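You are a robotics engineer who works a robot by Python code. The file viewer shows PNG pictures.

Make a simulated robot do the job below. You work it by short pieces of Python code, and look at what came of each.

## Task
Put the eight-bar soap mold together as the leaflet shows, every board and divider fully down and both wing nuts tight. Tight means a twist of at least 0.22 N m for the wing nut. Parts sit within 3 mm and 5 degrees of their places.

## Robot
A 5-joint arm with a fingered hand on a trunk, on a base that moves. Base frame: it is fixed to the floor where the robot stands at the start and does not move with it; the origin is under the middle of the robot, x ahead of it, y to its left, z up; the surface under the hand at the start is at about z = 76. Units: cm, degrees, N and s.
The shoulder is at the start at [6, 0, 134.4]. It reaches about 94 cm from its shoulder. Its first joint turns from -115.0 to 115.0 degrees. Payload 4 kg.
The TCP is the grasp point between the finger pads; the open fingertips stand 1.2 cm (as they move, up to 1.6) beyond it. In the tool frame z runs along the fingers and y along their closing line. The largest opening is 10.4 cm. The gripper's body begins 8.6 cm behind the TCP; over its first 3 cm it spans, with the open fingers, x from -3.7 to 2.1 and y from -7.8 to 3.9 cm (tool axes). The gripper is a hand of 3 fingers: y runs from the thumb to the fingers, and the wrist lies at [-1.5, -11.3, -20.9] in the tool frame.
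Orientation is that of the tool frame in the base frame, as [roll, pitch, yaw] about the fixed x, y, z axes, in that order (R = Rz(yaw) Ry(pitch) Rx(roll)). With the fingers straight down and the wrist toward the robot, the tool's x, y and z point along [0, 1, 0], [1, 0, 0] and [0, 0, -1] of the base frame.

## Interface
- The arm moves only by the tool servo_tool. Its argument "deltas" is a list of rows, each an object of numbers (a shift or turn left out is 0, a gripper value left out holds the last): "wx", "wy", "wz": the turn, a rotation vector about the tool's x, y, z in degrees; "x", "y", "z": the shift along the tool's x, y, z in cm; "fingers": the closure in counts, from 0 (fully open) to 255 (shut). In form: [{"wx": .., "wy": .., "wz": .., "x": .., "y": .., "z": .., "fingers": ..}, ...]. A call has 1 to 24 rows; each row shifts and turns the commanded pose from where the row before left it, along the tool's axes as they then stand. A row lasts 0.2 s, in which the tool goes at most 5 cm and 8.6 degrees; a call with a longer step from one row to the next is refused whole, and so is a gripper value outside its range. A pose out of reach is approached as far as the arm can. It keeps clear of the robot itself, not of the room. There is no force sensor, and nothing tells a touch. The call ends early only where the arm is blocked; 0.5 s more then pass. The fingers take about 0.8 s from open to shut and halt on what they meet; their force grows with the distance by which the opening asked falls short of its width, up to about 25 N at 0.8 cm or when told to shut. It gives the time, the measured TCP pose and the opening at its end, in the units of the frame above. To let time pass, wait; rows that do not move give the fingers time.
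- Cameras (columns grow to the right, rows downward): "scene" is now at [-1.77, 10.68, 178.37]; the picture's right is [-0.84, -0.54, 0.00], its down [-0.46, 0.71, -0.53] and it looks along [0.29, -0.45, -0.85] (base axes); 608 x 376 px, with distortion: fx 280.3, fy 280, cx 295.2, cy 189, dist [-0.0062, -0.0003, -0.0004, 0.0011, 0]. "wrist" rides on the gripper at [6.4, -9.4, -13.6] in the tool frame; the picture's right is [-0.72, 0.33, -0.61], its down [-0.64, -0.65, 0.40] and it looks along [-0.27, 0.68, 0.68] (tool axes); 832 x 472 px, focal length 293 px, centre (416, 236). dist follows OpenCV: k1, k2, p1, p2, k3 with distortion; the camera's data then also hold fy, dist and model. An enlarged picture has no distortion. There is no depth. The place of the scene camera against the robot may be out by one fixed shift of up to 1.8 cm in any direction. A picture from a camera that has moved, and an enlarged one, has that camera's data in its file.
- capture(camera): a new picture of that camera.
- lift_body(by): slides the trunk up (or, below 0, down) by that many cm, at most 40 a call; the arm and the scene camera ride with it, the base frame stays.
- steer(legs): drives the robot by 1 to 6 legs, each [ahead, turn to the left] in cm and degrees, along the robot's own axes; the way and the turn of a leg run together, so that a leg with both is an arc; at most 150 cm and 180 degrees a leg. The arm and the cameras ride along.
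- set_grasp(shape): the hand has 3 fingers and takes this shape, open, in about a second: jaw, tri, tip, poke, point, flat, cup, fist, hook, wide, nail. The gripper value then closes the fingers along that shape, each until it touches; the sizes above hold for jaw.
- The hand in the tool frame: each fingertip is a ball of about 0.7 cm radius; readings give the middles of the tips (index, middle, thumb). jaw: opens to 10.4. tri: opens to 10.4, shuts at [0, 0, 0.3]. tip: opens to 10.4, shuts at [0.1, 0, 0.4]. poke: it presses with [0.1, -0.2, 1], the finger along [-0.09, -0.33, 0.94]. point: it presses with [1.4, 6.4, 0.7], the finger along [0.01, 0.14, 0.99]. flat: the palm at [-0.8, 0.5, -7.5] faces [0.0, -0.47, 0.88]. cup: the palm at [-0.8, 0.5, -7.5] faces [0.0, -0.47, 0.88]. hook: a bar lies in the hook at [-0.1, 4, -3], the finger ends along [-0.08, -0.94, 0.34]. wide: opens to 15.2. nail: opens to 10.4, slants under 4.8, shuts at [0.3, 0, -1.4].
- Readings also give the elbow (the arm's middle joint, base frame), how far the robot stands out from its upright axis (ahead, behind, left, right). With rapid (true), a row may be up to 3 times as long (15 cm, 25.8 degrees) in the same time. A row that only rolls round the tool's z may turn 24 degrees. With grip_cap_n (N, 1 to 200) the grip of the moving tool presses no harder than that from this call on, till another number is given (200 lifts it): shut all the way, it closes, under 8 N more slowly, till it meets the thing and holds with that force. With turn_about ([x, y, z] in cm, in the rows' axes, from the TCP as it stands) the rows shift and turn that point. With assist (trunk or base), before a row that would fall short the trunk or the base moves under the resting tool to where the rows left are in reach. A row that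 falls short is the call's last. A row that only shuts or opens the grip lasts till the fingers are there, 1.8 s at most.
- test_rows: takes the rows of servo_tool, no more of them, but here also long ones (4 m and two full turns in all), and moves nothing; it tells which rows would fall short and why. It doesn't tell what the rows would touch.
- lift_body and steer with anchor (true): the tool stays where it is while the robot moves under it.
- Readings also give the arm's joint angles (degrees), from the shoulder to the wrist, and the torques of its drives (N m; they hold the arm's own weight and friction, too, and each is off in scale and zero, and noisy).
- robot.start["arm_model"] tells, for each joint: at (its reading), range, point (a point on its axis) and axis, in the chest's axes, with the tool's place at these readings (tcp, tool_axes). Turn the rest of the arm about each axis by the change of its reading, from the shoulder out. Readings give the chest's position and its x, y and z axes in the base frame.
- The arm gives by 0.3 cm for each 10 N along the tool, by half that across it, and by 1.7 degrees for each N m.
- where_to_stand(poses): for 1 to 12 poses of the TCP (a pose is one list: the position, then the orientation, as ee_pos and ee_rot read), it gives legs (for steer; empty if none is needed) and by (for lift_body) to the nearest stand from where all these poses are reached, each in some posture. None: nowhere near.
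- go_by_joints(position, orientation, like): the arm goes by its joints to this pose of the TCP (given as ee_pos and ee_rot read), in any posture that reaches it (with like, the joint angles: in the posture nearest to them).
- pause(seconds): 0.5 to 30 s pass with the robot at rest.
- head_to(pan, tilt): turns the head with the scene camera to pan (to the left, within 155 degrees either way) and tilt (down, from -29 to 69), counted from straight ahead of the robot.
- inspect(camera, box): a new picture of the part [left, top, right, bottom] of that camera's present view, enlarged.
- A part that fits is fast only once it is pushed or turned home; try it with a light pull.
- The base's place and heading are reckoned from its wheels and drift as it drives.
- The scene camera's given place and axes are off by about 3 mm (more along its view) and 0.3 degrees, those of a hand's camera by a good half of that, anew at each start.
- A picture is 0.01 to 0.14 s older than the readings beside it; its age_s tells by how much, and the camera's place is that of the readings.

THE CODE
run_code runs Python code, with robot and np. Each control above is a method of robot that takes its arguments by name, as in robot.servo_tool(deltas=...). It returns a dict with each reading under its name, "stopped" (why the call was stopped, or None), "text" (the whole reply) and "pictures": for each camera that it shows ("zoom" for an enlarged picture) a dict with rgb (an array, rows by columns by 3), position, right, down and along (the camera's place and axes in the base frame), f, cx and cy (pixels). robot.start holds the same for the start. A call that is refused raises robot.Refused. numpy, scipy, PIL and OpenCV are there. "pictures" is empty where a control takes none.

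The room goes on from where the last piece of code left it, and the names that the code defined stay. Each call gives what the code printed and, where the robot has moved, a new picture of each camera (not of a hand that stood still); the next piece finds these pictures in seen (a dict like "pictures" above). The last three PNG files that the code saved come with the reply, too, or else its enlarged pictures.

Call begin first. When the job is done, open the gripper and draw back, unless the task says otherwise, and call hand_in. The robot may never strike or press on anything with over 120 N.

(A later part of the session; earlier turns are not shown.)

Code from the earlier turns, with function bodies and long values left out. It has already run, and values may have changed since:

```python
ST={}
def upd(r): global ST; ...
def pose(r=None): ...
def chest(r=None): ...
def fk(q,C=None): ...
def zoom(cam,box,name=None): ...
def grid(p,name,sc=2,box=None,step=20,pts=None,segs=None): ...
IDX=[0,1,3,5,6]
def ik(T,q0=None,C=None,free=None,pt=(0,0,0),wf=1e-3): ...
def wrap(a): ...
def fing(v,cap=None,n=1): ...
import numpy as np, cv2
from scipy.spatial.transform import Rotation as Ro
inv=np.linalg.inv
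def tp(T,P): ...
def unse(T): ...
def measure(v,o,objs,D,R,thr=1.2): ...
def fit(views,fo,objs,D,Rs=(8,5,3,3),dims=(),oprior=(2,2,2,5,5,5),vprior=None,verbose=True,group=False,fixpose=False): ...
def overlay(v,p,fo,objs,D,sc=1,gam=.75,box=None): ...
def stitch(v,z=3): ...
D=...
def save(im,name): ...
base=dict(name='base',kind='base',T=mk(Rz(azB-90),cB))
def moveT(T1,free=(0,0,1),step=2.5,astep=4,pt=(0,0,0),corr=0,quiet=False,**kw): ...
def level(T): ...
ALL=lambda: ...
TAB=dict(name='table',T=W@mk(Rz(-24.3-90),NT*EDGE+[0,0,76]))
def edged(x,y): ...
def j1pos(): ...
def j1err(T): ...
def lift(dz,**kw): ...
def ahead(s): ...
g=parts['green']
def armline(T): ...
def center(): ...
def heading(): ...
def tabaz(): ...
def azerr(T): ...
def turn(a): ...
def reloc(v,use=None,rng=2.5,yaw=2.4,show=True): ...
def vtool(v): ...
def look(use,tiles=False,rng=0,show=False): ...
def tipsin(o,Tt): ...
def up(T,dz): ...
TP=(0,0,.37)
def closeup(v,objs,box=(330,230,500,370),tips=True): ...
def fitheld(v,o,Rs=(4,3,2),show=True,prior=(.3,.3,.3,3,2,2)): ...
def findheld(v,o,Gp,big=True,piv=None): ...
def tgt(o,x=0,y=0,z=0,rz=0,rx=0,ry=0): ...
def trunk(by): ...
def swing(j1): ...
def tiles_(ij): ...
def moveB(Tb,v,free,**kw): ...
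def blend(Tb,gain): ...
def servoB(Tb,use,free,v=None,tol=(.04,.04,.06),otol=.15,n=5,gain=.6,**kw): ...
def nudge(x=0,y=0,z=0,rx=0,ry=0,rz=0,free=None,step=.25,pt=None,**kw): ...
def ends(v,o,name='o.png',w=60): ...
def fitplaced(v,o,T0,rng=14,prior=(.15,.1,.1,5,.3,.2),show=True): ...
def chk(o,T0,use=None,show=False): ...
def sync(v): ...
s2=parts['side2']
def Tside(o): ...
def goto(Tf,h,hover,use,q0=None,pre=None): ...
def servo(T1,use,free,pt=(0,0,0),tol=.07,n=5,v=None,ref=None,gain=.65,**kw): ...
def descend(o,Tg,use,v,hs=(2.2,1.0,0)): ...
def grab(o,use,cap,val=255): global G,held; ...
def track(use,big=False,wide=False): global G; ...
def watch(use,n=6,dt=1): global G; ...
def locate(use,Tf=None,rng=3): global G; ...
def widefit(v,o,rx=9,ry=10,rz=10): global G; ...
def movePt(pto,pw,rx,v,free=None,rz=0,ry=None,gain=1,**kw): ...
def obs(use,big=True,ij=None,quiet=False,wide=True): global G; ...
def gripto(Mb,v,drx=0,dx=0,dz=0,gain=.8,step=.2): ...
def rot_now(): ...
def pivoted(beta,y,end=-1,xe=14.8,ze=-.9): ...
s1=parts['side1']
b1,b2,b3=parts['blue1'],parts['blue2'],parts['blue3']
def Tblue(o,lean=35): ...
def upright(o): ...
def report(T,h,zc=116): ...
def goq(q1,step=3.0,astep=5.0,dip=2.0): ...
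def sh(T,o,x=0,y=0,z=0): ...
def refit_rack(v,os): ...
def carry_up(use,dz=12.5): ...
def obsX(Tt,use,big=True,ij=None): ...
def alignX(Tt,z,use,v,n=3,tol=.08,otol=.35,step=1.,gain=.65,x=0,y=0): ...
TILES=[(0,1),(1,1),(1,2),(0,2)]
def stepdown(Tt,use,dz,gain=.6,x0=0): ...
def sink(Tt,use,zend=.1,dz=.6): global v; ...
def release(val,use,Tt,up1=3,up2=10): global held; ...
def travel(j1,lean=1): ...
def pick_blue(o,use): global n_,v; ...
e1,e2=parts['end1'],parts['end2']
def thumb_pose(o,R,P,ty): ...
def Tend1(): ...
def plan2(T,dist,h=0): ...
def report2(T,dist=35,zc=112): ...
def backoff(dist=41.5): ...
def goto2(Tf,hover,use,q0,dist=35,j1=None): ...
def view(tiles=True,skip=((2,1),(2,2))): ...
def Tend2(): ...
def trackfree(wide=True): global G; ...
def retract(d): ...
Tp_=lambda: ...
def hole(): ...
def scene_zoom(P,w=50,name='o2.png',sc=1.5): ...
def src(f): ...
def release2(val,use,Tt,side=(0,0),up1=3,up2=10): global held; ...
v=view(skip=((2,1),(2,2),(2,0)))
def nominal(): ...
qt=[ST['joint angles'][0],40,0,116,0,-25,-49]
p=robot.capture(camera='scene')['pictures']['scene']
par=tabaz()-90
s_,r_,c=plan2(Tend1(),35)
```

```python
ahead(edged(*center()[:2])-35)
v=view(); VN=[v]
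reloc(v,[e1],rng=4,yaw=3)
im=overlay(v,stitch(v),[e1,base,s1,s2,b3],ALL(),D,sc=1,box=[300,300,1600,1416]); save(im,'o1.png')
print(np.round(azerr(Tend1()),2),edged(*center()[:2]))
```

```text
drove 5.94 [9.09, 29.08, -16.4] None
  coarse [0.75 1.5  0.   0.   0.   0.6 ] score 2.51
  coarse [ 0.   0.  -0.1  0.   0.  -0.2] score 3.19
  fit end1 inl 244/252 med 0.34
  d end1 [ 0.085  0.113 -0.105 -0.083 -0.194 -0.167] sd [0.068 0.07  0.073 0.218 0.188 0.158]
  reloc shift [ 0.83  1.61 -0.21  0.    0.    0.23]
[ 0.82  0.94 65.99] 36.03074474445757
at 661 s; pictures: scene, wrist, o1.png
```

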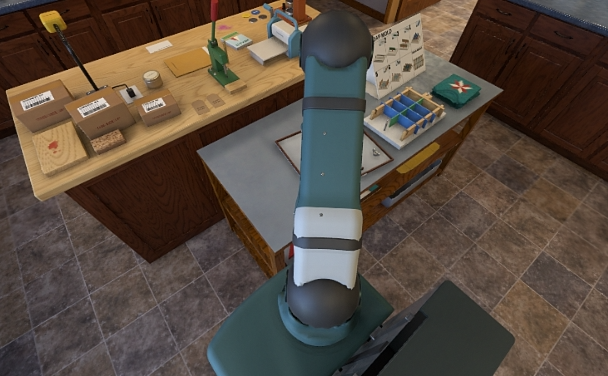

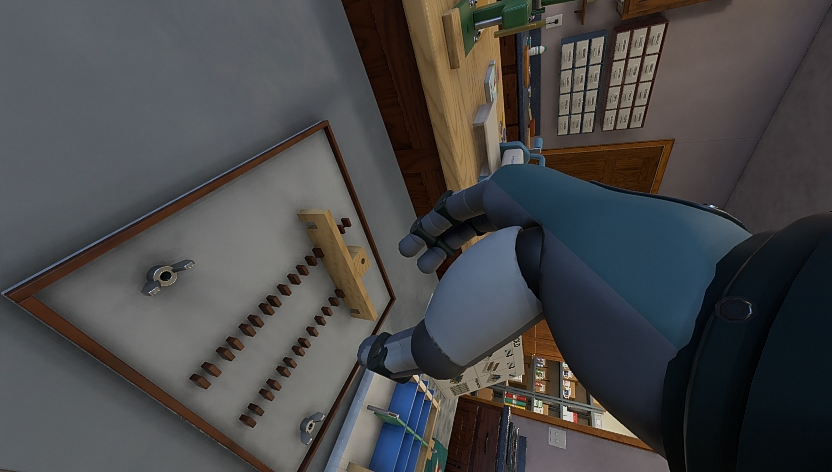

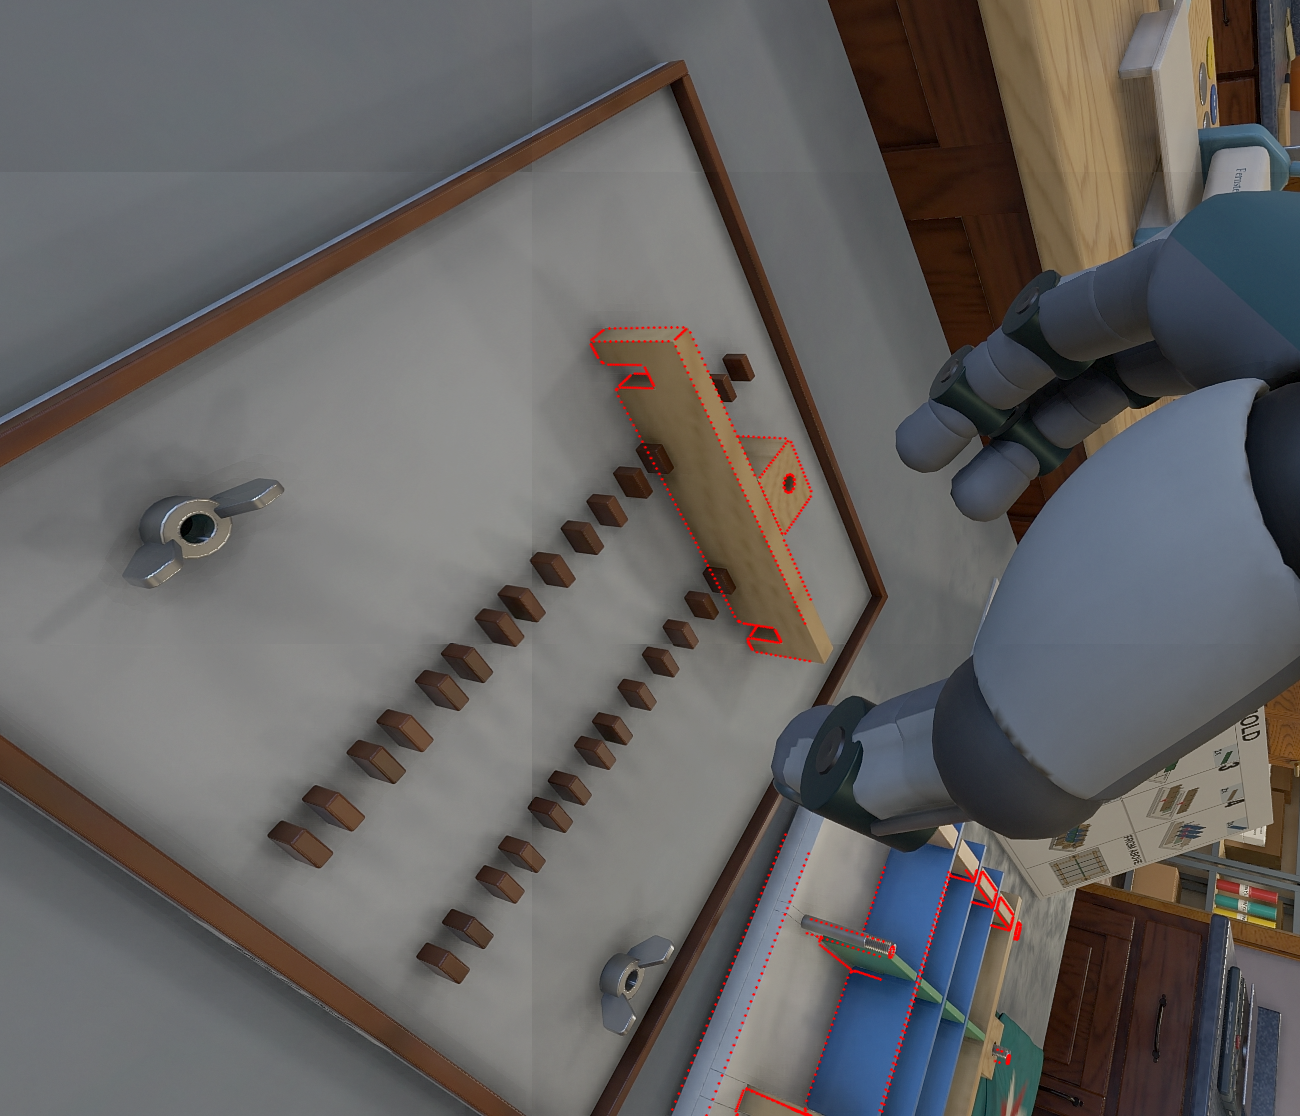

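```python
def zbox(u,w,W=100): return [u-W/2,w-W/2*472/832,u+W/2,w+W/2*472/832]
zA=zoom('wrist',zbox(168,277,110)); zB=zoom('wrist',zbox(312,428,90))
NV=[(v,zA,zB)]
save(np.vstack([grid(zA,None,1.5,step=50),grid(zB,None,1.5,step=50)]),'o1.png')
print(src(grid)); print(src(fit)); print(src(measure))
```

```text
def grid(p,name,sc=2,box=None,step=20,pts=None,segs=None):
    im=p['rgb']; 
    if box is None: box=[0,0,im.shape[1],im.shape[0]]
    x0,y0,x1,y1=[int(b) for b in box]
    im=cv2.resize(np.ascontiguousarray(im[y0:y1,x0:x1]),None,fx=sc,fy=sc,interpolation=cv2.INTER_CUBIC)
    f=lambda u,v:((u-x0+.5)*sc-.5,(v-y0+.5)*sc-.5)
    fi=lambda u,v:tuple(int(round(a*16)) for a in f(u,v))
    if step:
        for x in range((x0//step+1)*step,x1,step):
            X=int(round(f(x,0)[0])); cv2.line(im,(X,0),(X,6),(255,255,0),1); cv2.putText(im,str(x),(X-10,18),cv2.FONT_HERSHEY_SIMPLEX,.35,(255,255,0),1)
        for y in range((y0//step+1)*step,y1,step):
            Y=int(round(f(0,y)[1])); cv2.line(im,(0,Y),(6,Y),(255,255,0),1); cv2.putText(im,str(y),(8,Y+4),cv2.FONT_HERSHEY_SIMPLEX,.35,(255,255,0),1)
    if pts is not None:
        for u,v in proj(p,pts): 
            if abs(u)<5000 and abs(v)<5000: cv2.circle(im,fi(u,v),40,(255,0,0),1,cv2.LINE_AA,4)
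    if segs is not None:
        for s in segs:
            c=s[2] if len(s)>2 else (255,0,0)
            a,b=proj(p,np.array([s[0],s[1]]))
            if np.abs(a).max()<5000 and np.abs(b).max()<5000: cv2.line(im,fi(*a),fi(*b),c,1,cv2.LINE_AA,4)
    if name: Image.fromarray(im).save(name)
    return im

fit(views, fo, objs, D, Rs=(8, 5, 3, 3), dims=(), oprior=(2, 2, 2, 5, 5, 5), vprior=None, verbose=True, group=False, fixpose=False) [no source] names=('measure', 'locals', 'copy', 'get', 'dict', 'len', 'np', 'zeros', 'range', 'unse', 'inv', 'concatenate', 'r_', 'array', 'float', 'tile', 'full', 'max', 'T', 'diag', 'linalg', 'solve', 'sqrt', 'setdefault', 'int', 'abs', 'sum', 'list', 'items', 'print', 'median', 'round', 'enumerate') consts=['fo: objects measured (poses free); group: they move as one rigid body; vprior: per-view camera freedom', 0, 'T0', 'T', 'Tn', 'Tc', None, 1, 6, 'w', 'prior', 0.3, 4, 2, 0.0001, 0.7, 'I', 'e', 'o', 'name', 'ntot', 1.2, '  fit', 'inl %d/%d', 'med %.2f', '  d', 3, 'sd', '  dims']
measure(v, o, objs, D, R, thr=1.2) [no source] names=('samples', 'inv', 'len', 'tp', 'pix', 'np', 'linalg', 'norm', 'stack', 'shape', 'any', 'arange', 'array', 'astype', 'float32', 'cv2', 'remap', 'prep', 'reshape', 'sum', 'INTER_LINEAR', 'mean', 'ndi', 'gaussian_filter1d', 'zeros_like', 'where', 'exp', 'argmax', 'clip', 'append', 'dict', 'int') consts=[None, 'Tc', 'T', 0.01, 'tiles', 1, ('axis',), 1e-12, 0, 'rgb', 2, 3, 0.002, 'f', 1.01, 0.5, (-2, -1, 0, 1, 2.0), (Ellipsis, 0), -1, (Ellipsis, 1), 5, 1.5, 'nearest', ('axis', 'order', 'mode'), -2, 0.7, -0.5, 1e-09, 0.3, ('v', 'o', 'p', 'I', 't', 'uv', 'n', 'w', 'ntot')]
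at 661 s; pictures: o1.png
```

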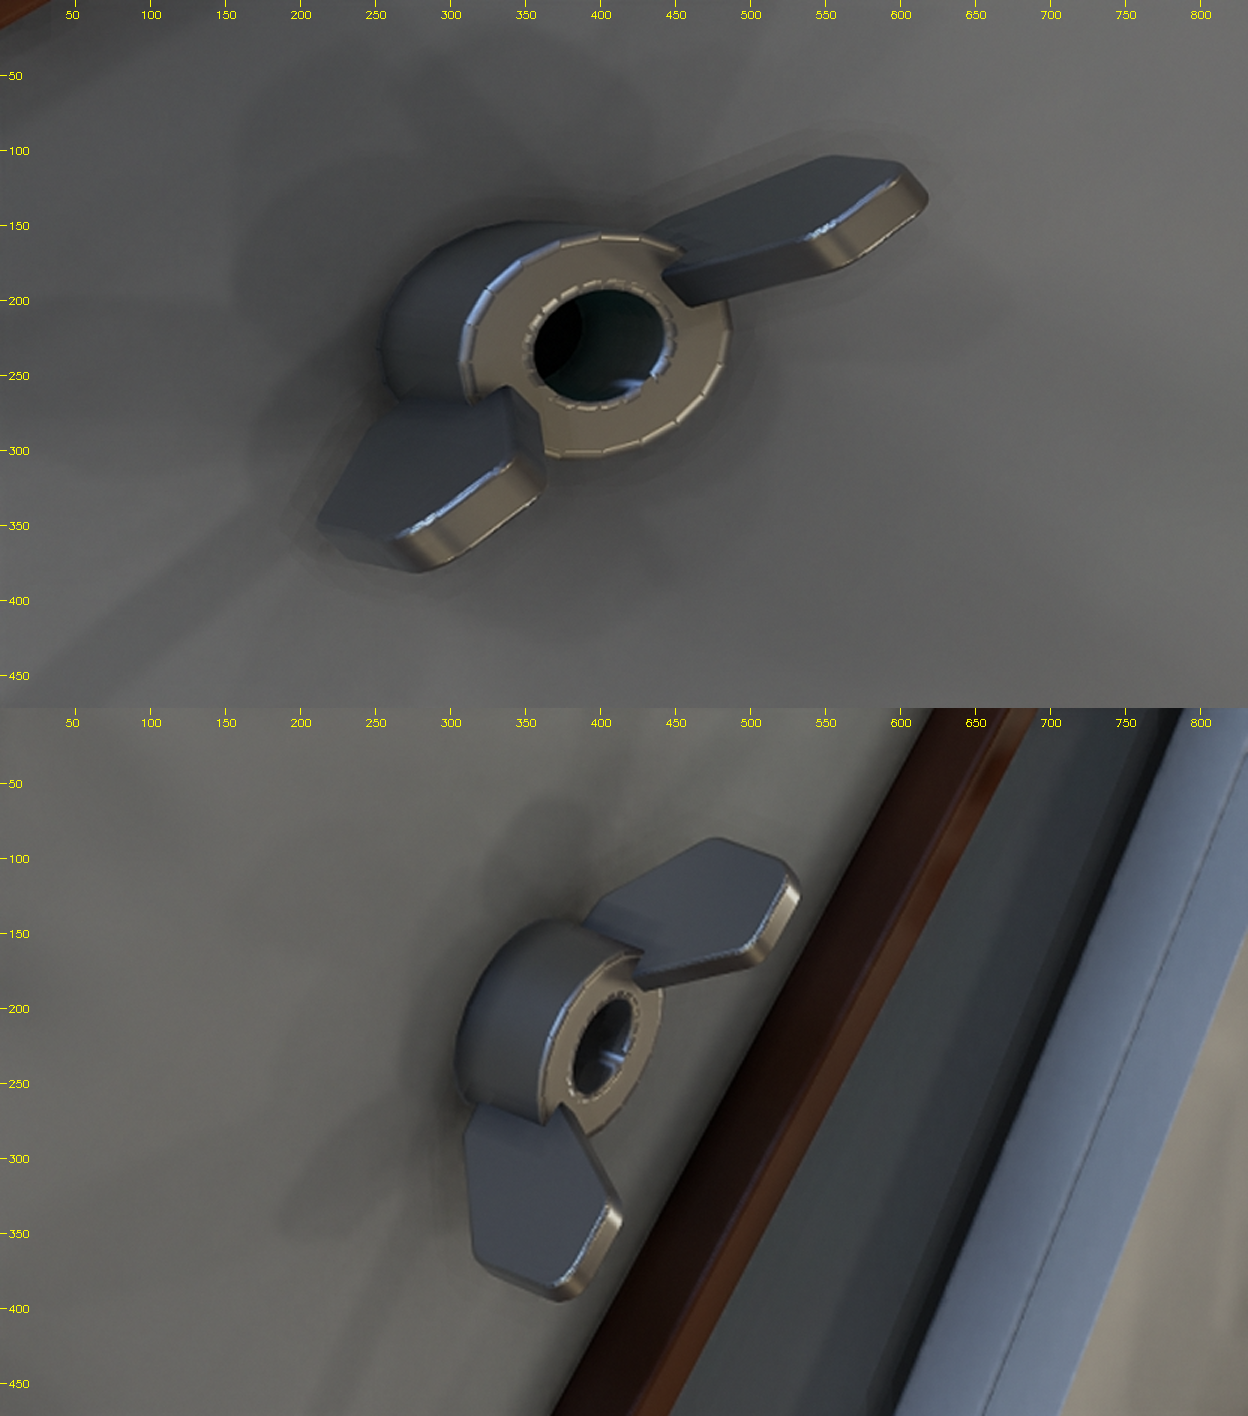

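```python
C=chest().copy(); C[2,3]=113
for h in (0,7,13):
    qq,e,eo=ik(up(Tend1(),h),q0=[43,65,0,52,0,15,-46],C=C,free=e1['T'][:3,1]); print(h,qq[IDX].round(1),round(e,3),eo.round(1))
fing(127,cap=15)
qq,e,eo=ik(up(Tend1(),10+ST['chest position'][2]-113),q0=[43,65,0,52,0,15,-46],free=e1['T'][:3,1]); print(qq[IDX].round(1),e,eo)
goq(qq,step=2,dip=3); trunk(113-ST['chest position'][2])
v=view(); reloc(v,[e1],rng=.5,yaw=.6); print(np.round(azerr(Tend1()),2))
save(overlay(v,stitch(v),[e1,base,s1,s2,b3],ALL(),D,sc=1,box=[300,300,1600,1416]),'o1.png')
```

```text
0 [ 44.6  81.5  40.6  10.9 -45.1] 0.0 [ 0.7 -0.4  0. ]
7 [ 44.6  72.1  47.5  13.5 -45.2] 0.0 [ 0.7 -0.4  0. ]
13 [ 44.6  65.8  49.6  17.6 -45.2] 0.0 [ 0.7 -0.4  0. ]
[ 44.5  69.4  47.6  16.1 -45. ] 8.890759650538612e-10 [ 0.834 -0.417  0.   ]
  coarse [-0.25 -0.5   0.    0.    0.    0.  ] score 2.76
  coarse [0.  0.1 0.  0.  0.  0.2] score 3.70
  fit end1 inl 221/273 med 0.48
  d end1 [ 0.044  0.022 -0.031  0.05  -0.238 -0.163] sd [0.013 0.011 0.019 0.111 0.126 0.048]
  reloc shift [-0.21 -0.38 -0.03 -0.   -0.    0.04]
[ 0.75  0.86 65.83]
at 668 s; pictures: scene, wrist, o1.png
```

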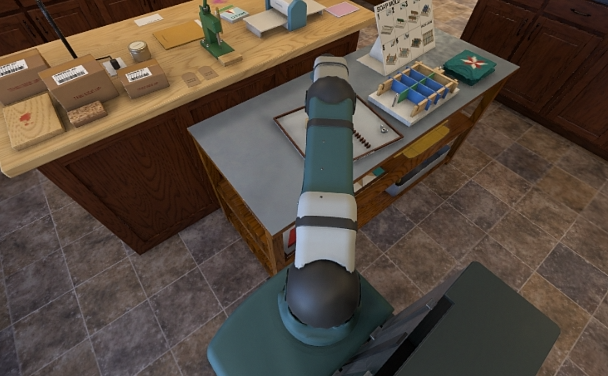

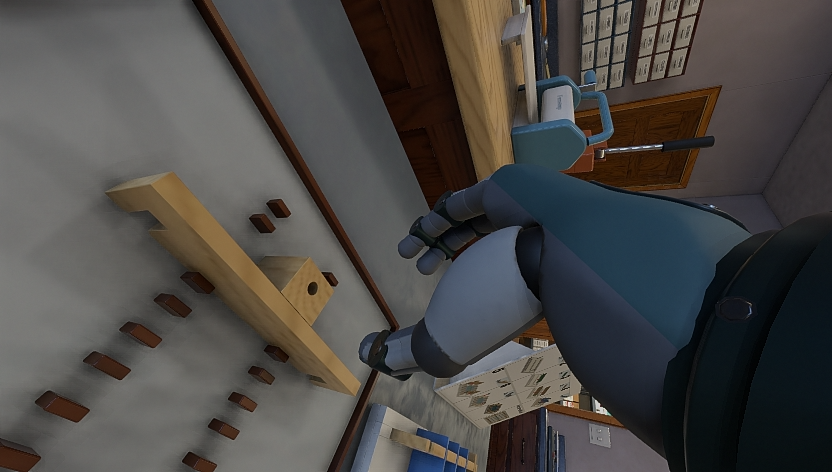

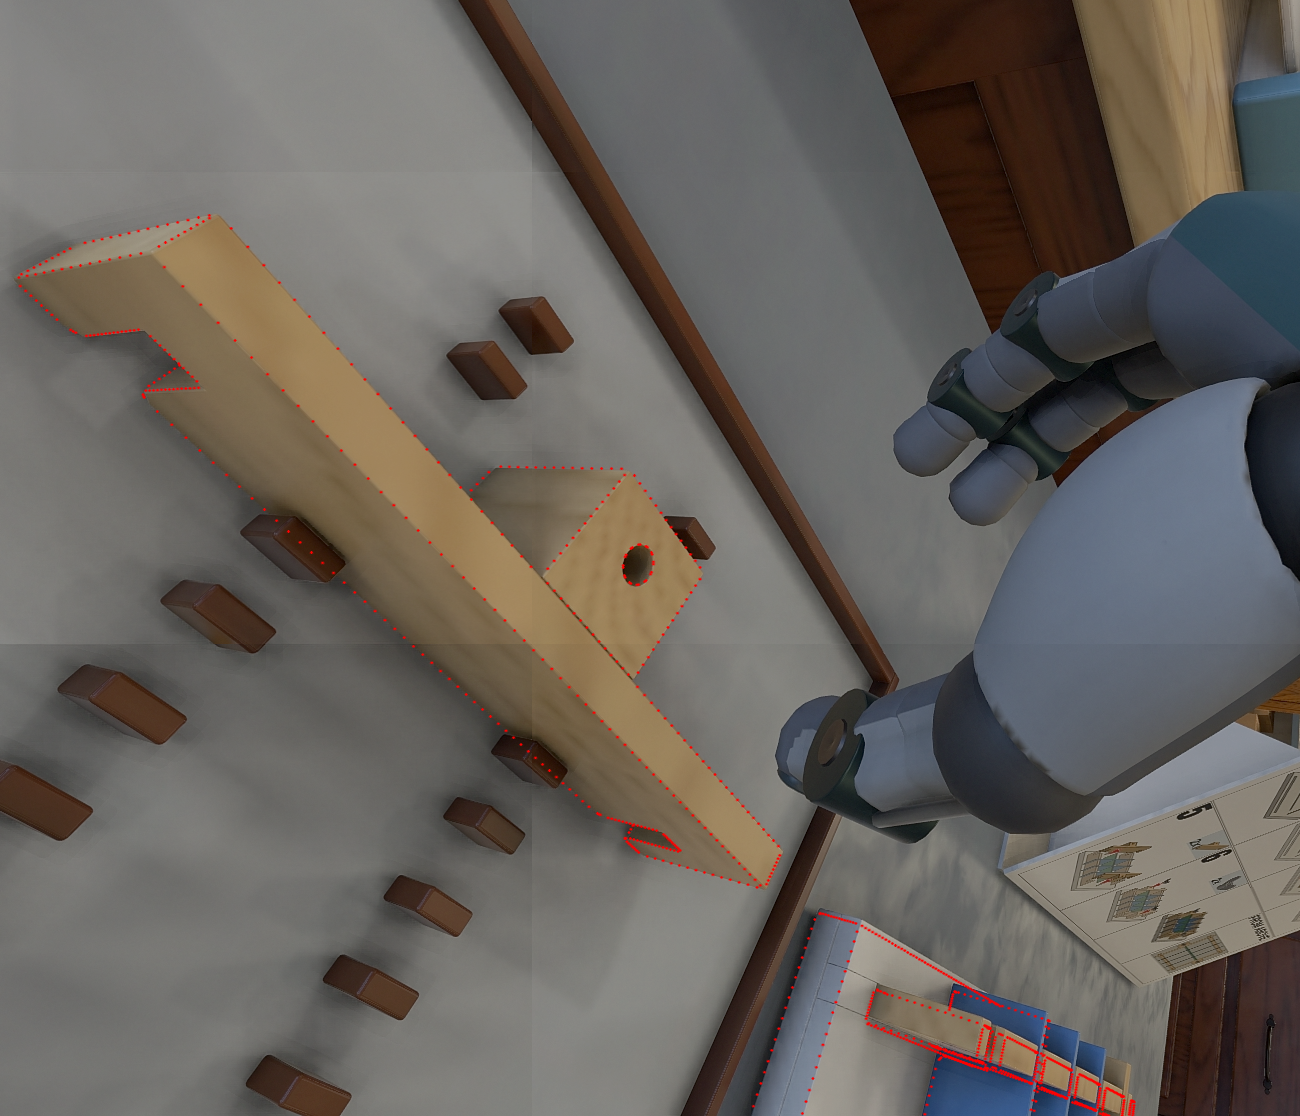

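```python
U=[e1]; fr=e1['T'][:3,1]
v=servo(up(Tend1(),3),U,fr,pt=TP,n=1,v=v,step=1.5)
v=servo(up(Tend1(),0),U,fr,pt=TP,n=3,v=v,step=.6)
v=look(U,tiles=tiles_(TILES)); print(tipsin(e1,vtool(v)).round(2),ST['grip_width'])
save(closeup(v,[e1],box=(300,200,520,380)),'o1.png')
```

```text
servo [0.13 0.21 7.02] [-0.1   1.11 -0.04]
  servo [-0.06  0.09 -0.09] [-0.27  1.14 -0.06]
  servo [-0.06  0.09  2.91] [-0.27  1.14 -0.06]
  servo [ 0.09 -0.06 -0.04] [ 0.15  0.82 -0.12]
  servo [ 0.04 -0.03 -0.01] [ 0.15  0.81 -0.1 ]
[[-1.67  4.97  3.02]
 [-0.19  4.93  3.84]
 [-0.98 -1.77  3.44]] 5.25
at 671 s; pictures: scene, wrist, o1.png
```

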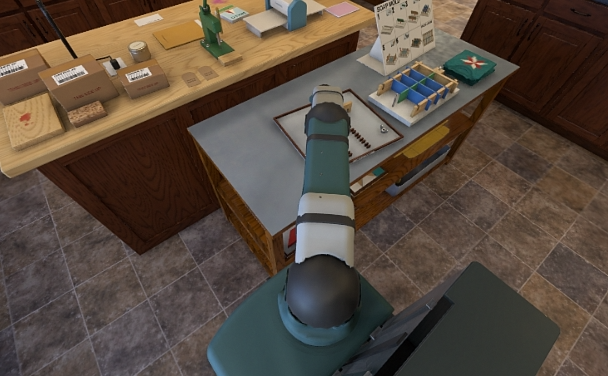

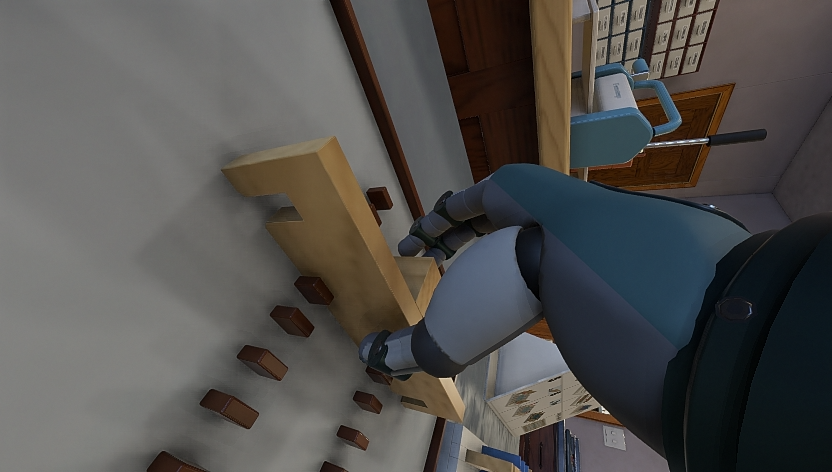

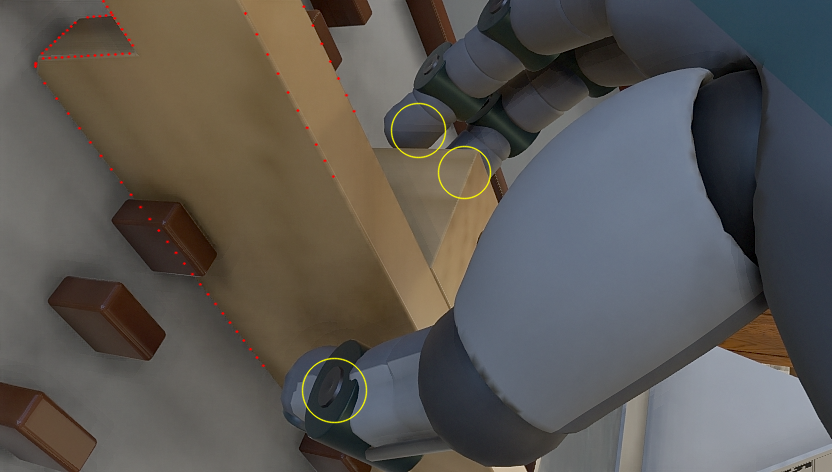

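```python
moveT(sh(pose(),e1,-.05,.15,0),free=fr,pt=TP,step=.2)
v=grab(e1,[base,s2,b3],15) if False else None
T0=e1['T'].copy(); fing(255,cap=15); fing(255); print(ST['grip_width'],ST['fingertips'])
v=view(tiles_(TILES)); G=fitheld(v,e1); held=e1; print('moved',unse(inv(T0)@e1['T']).round(2),'tips',tipsin(e1,vtool(v)).round(2).tolist())
save(overlay(v,stitch(v),[e1],ALL(),D,sc=1,box=[400,300,1700,1416]),'o1.png')
```

```text
move err [ 0.08 -0.15  0.08] ori [0. 0. 0.] q [ 44.5  81.   41.4  10.4 -45. ]
3.99 [[0.9, 2.59, 0.38], [-0.91, 2.68, 0.39], [0.03, -2.95, 0.33]]
  fit end1 inl 105/151 med 0.69
  d end1 [-0.008  0.017  0.091  0.472  0.035 -0.069] sd [0.023 0.02  0.031 0.262 0.118 0.102]
moved [-0.05  0.1   0.37 -0.04 -0.02  0.38] tips [[-1.73, 4.49, 2.85], [-0.18, 4.56, 3.79], [-1.05, -1.06, 3.31]]
at 674 s; pictures: scene, wrist, o1.png
```

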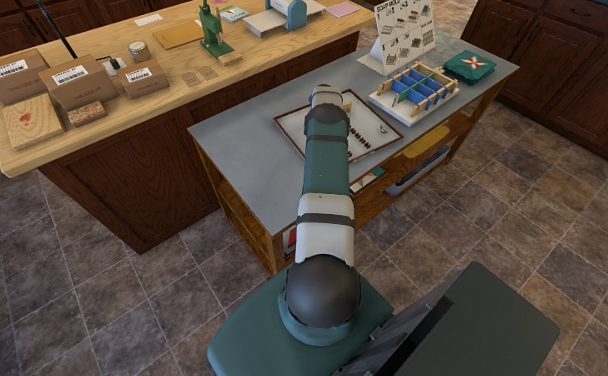

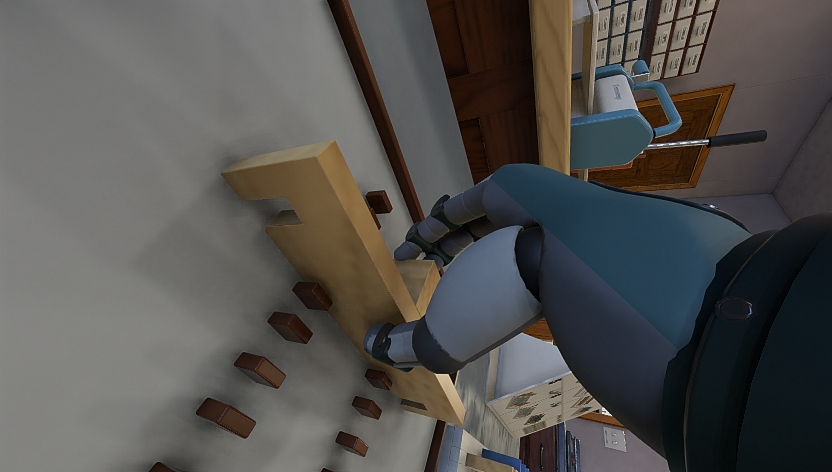

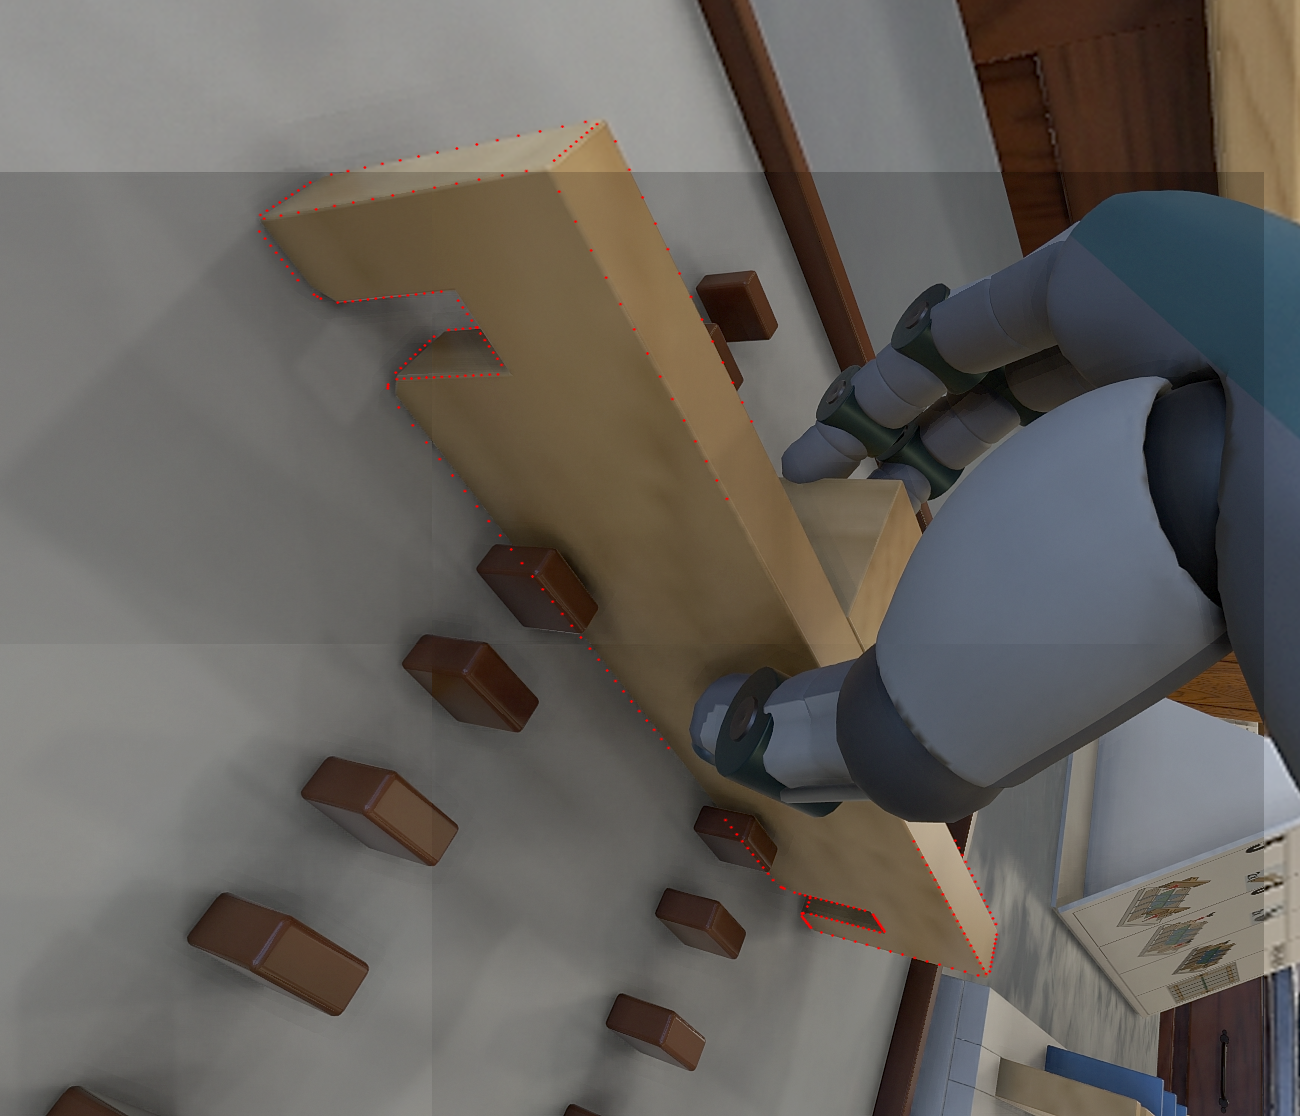

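```python
lift(1.5,free=fr,pt=TP,step=.3); v=trackfree()
print(Ro.from_matrix((inv(level(e1['T']))@e1['T'])[:3,:3]).as_euler('xyz',degrees=True).round(1))
lift(12,free=fr,pt=TP,step=1.2); v=trackfree()
print(Ro.from_matrix((inv(level(e1['T']))@e1['T'])[:3,:3]).as_euler('xyz',degrees=True).round(1), e1['T'][2,3]-base['T'][2,3])
save(overlay(v,stitch(v),[e1],ALL(),D,sc=1,box=[400,300,1700,1416]),'o1.png')
Tt=tgt(held,x=-12.8,rz=90); Tf=lambda: tgt(held,x=-12.8,rz=90)@inv(G)
report2(Tf())
```

```text
move err [-0.03  0.07 -0.15] ori [ 0.04  0.08 -0.15] q [ 44.5  78.5  43.9  10.4 -45. ]
  coarse [0. 0. 0. 0. 1. 0.] score 3.20
  fit end1 inl 121/151 med 0.37
  d end1 [ 0.012  0.016 -0.039 -0.245 -0.094 -0.085] sd [0.02  0.015 0.026 0.229 0.112 0.082]
  dG [ 0.01  0.09 -0.09  0.71  0.76 -0.44] tips [[-1.81, 4.42, 2.86], [-0.25, 4.45, 3.82], [-1.09, -1.11, 3.4]]
[0.7 0.8 0. ]
  move err [ 0.09 -0.15  0.13] ori [-0.13 -0.03 -0.05] q [ 44.4  65.   50.   17.7 -45. ]
  coarse [0. 0. 0. 0. 0. 0.] score 3.34
  fit end1 inl 120/151 med 0.50
  d end1 [ 0.02   0.013 -0.031 -0.248 -0.13  -0.098] sd [0.022 0.015 0.026 0.229 0.114 0.083]
  dG [ 0.01  0.01 -0.01 -0.07  0.09 -0.03] tips [[-1.82, 4.41, 2.88], [-0.27, 4.44, 3.84], [-1.1, -1.13, 3.41]]
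[ 0.6  0.8 -0. ] 11.935510343005589
az 55.8 drive 142.2 r 57.5 centre [ 44.1 -35. ] [-55.8  61.5  78.   -6.8 -46.5] 0.0 [-0. -0. -0.]
at 678 s; pictures: scene, wrist, o1.png
```

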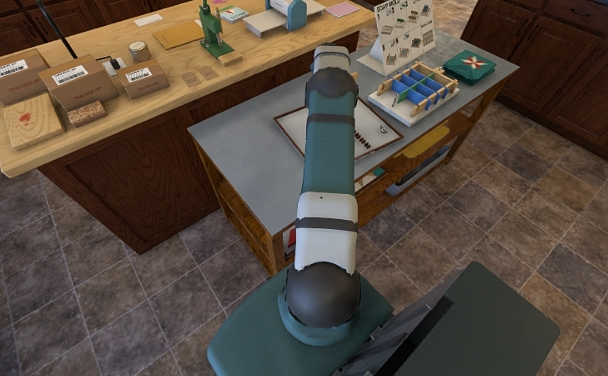

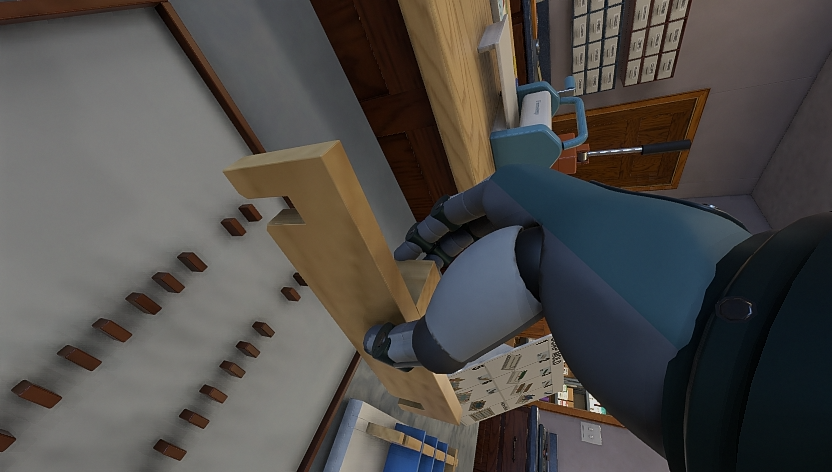

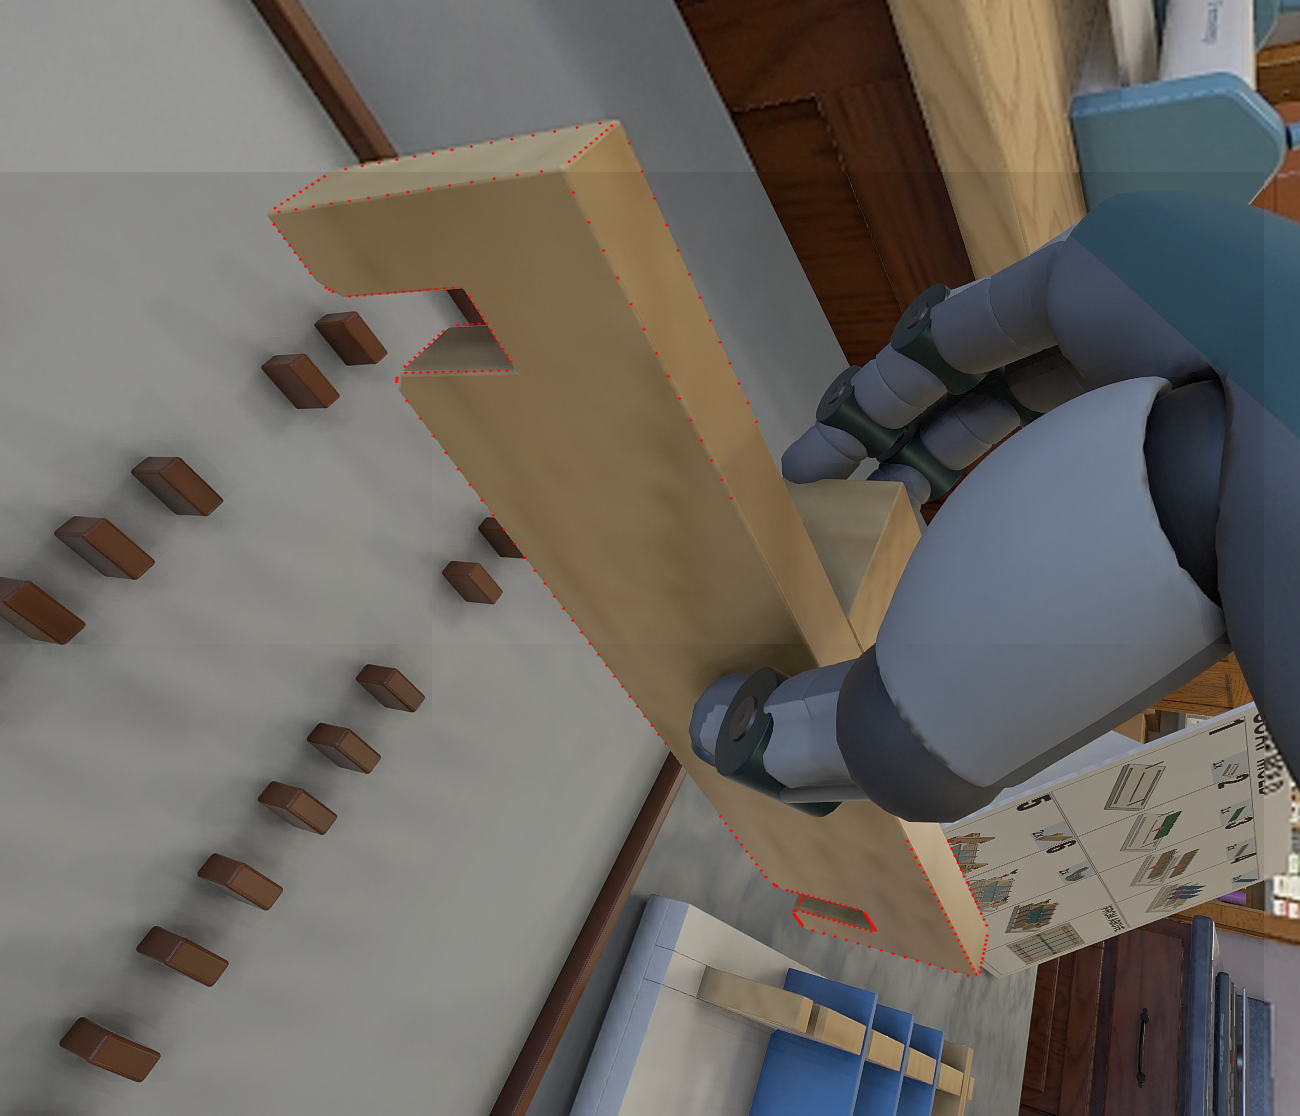

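```python
sync(v); trunk(16); retract(14); print(ST['ee_pos'],ST['joint angles'])
backoff(); turn(wrap(tabaz()-90-heading())); swing(-56)
s_,r_,c=plan2(Tf(),35); print(s_,r_); ahead(s_-50)
upd(robot.head_to(pan=0,tilt=50)); print(tp(inv(TAB['T']),center())[0])
```

```text
move err [-0.11 -0.02  0.04] ori [-0.13 -0.03  0.05] q [ 44.5  41.5  95.9  -4.8 -45. ]
[45.69, -31.86, 109.69] [44.5, 41.5, 0.0, 95.9, 0.0, -4.8, -45.0]
  drove -5.62 [3.06, 30.55, -16.6] None
  turned -91.97 [3.32, 30.35, -108.2] None
141.94880103819054 57.475808097547514
  drove 91.95 [-24.57, -54.34, -107.5] None
[ -7.982 -40.918 -75.948]
at 704 s; pictures: scene, wrist
```

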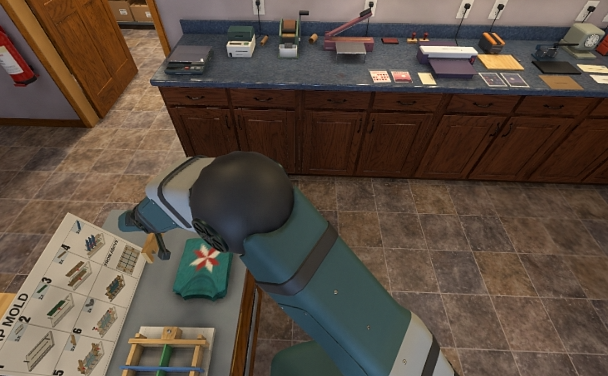

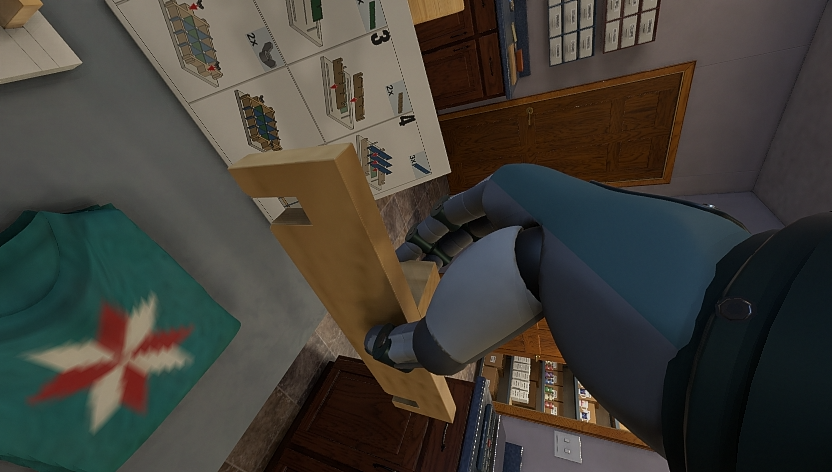

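```python
v=trackfree()
s_,r_,c=plan2(Tf(),35); print(s_,r_); ahead(s_)
turn(wrap(tabaz()-heading())); upd(robot.head_to(pan=40,tilt=55))
print(tp(inv(TAB['T']),center())[0],edged(*center()[:2]))
U=[base,s1,s2,b1,b2,b3,e2]
v=locate(U,Tf,rng=4)
save(overlay(v,stitch(v),[e1]+U,ALL(),D,sc=1,box=[0,0,1700,1416]),'o1.png')
```

```text
coarse [ 0.2  0.2 -0.2 -2.   2.   0. ] score 3.09
  fit end1 inl 138/155 med 0.28
  d end1 [ 0.032  0.015 -0.023 -0.054 -0.05  -0.024] sd [0.022 0.015 0.024 0.204 0.098 0.076]
  dG [-0.07  0.   -0.06 -0.3   2.68  0.26] tips [[-1.87, 4.4, 2.87], [-0.43, 4.39, 3.99], [-1.16, -1.04, 3.47]]
47.38092241911909 52.978574376784714
  drove 47.38 [-38.71, -98.95, -107.9] None
  turned 89.57 [-38.71, -98.76, -15.9] None
[ 38.108 -40.594 -75.948] 40.593935632039404
  coarse [0. 0. 0. 0. 1. 0.] score 3.12
  fit end1 inl 146/172 med 0.33
  d end1 [ 0.012  0.006 -0.013 -0.196 -0.046 -0.006] sd [0.016 0.012 0.02  0.211 0.075 0.065]
  dG [-0.05  0.02  0.01  0.13  0.4  -0.19]
  coarse [-2.75 -3.    0.    0.    0.    1.2 ] score 2.78
  coarse [ 0.1 -0.1  0.   0.   0.  -0.4] score 3.80
  fit base inl 152/166 med 0.54
  fit side1 inl 128/178 med 0.49
  fit side2 inl 161/173 med 0.37
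  fit blue3 inl 143/188 med 0.59
  d base [ 0.025  0.018 -0.012  0.195  0.257 -0.049] sd [0.005 0.014 0.027 0.068 0.079 0.022]
  reloc shift [-2.62 -3.08 -0.01 -0.   -0.    0.75]
  azerr [-2.08 -2.   55.02] edge 38.0
at 713 s; pictures: scene, wrist, o1.png
```

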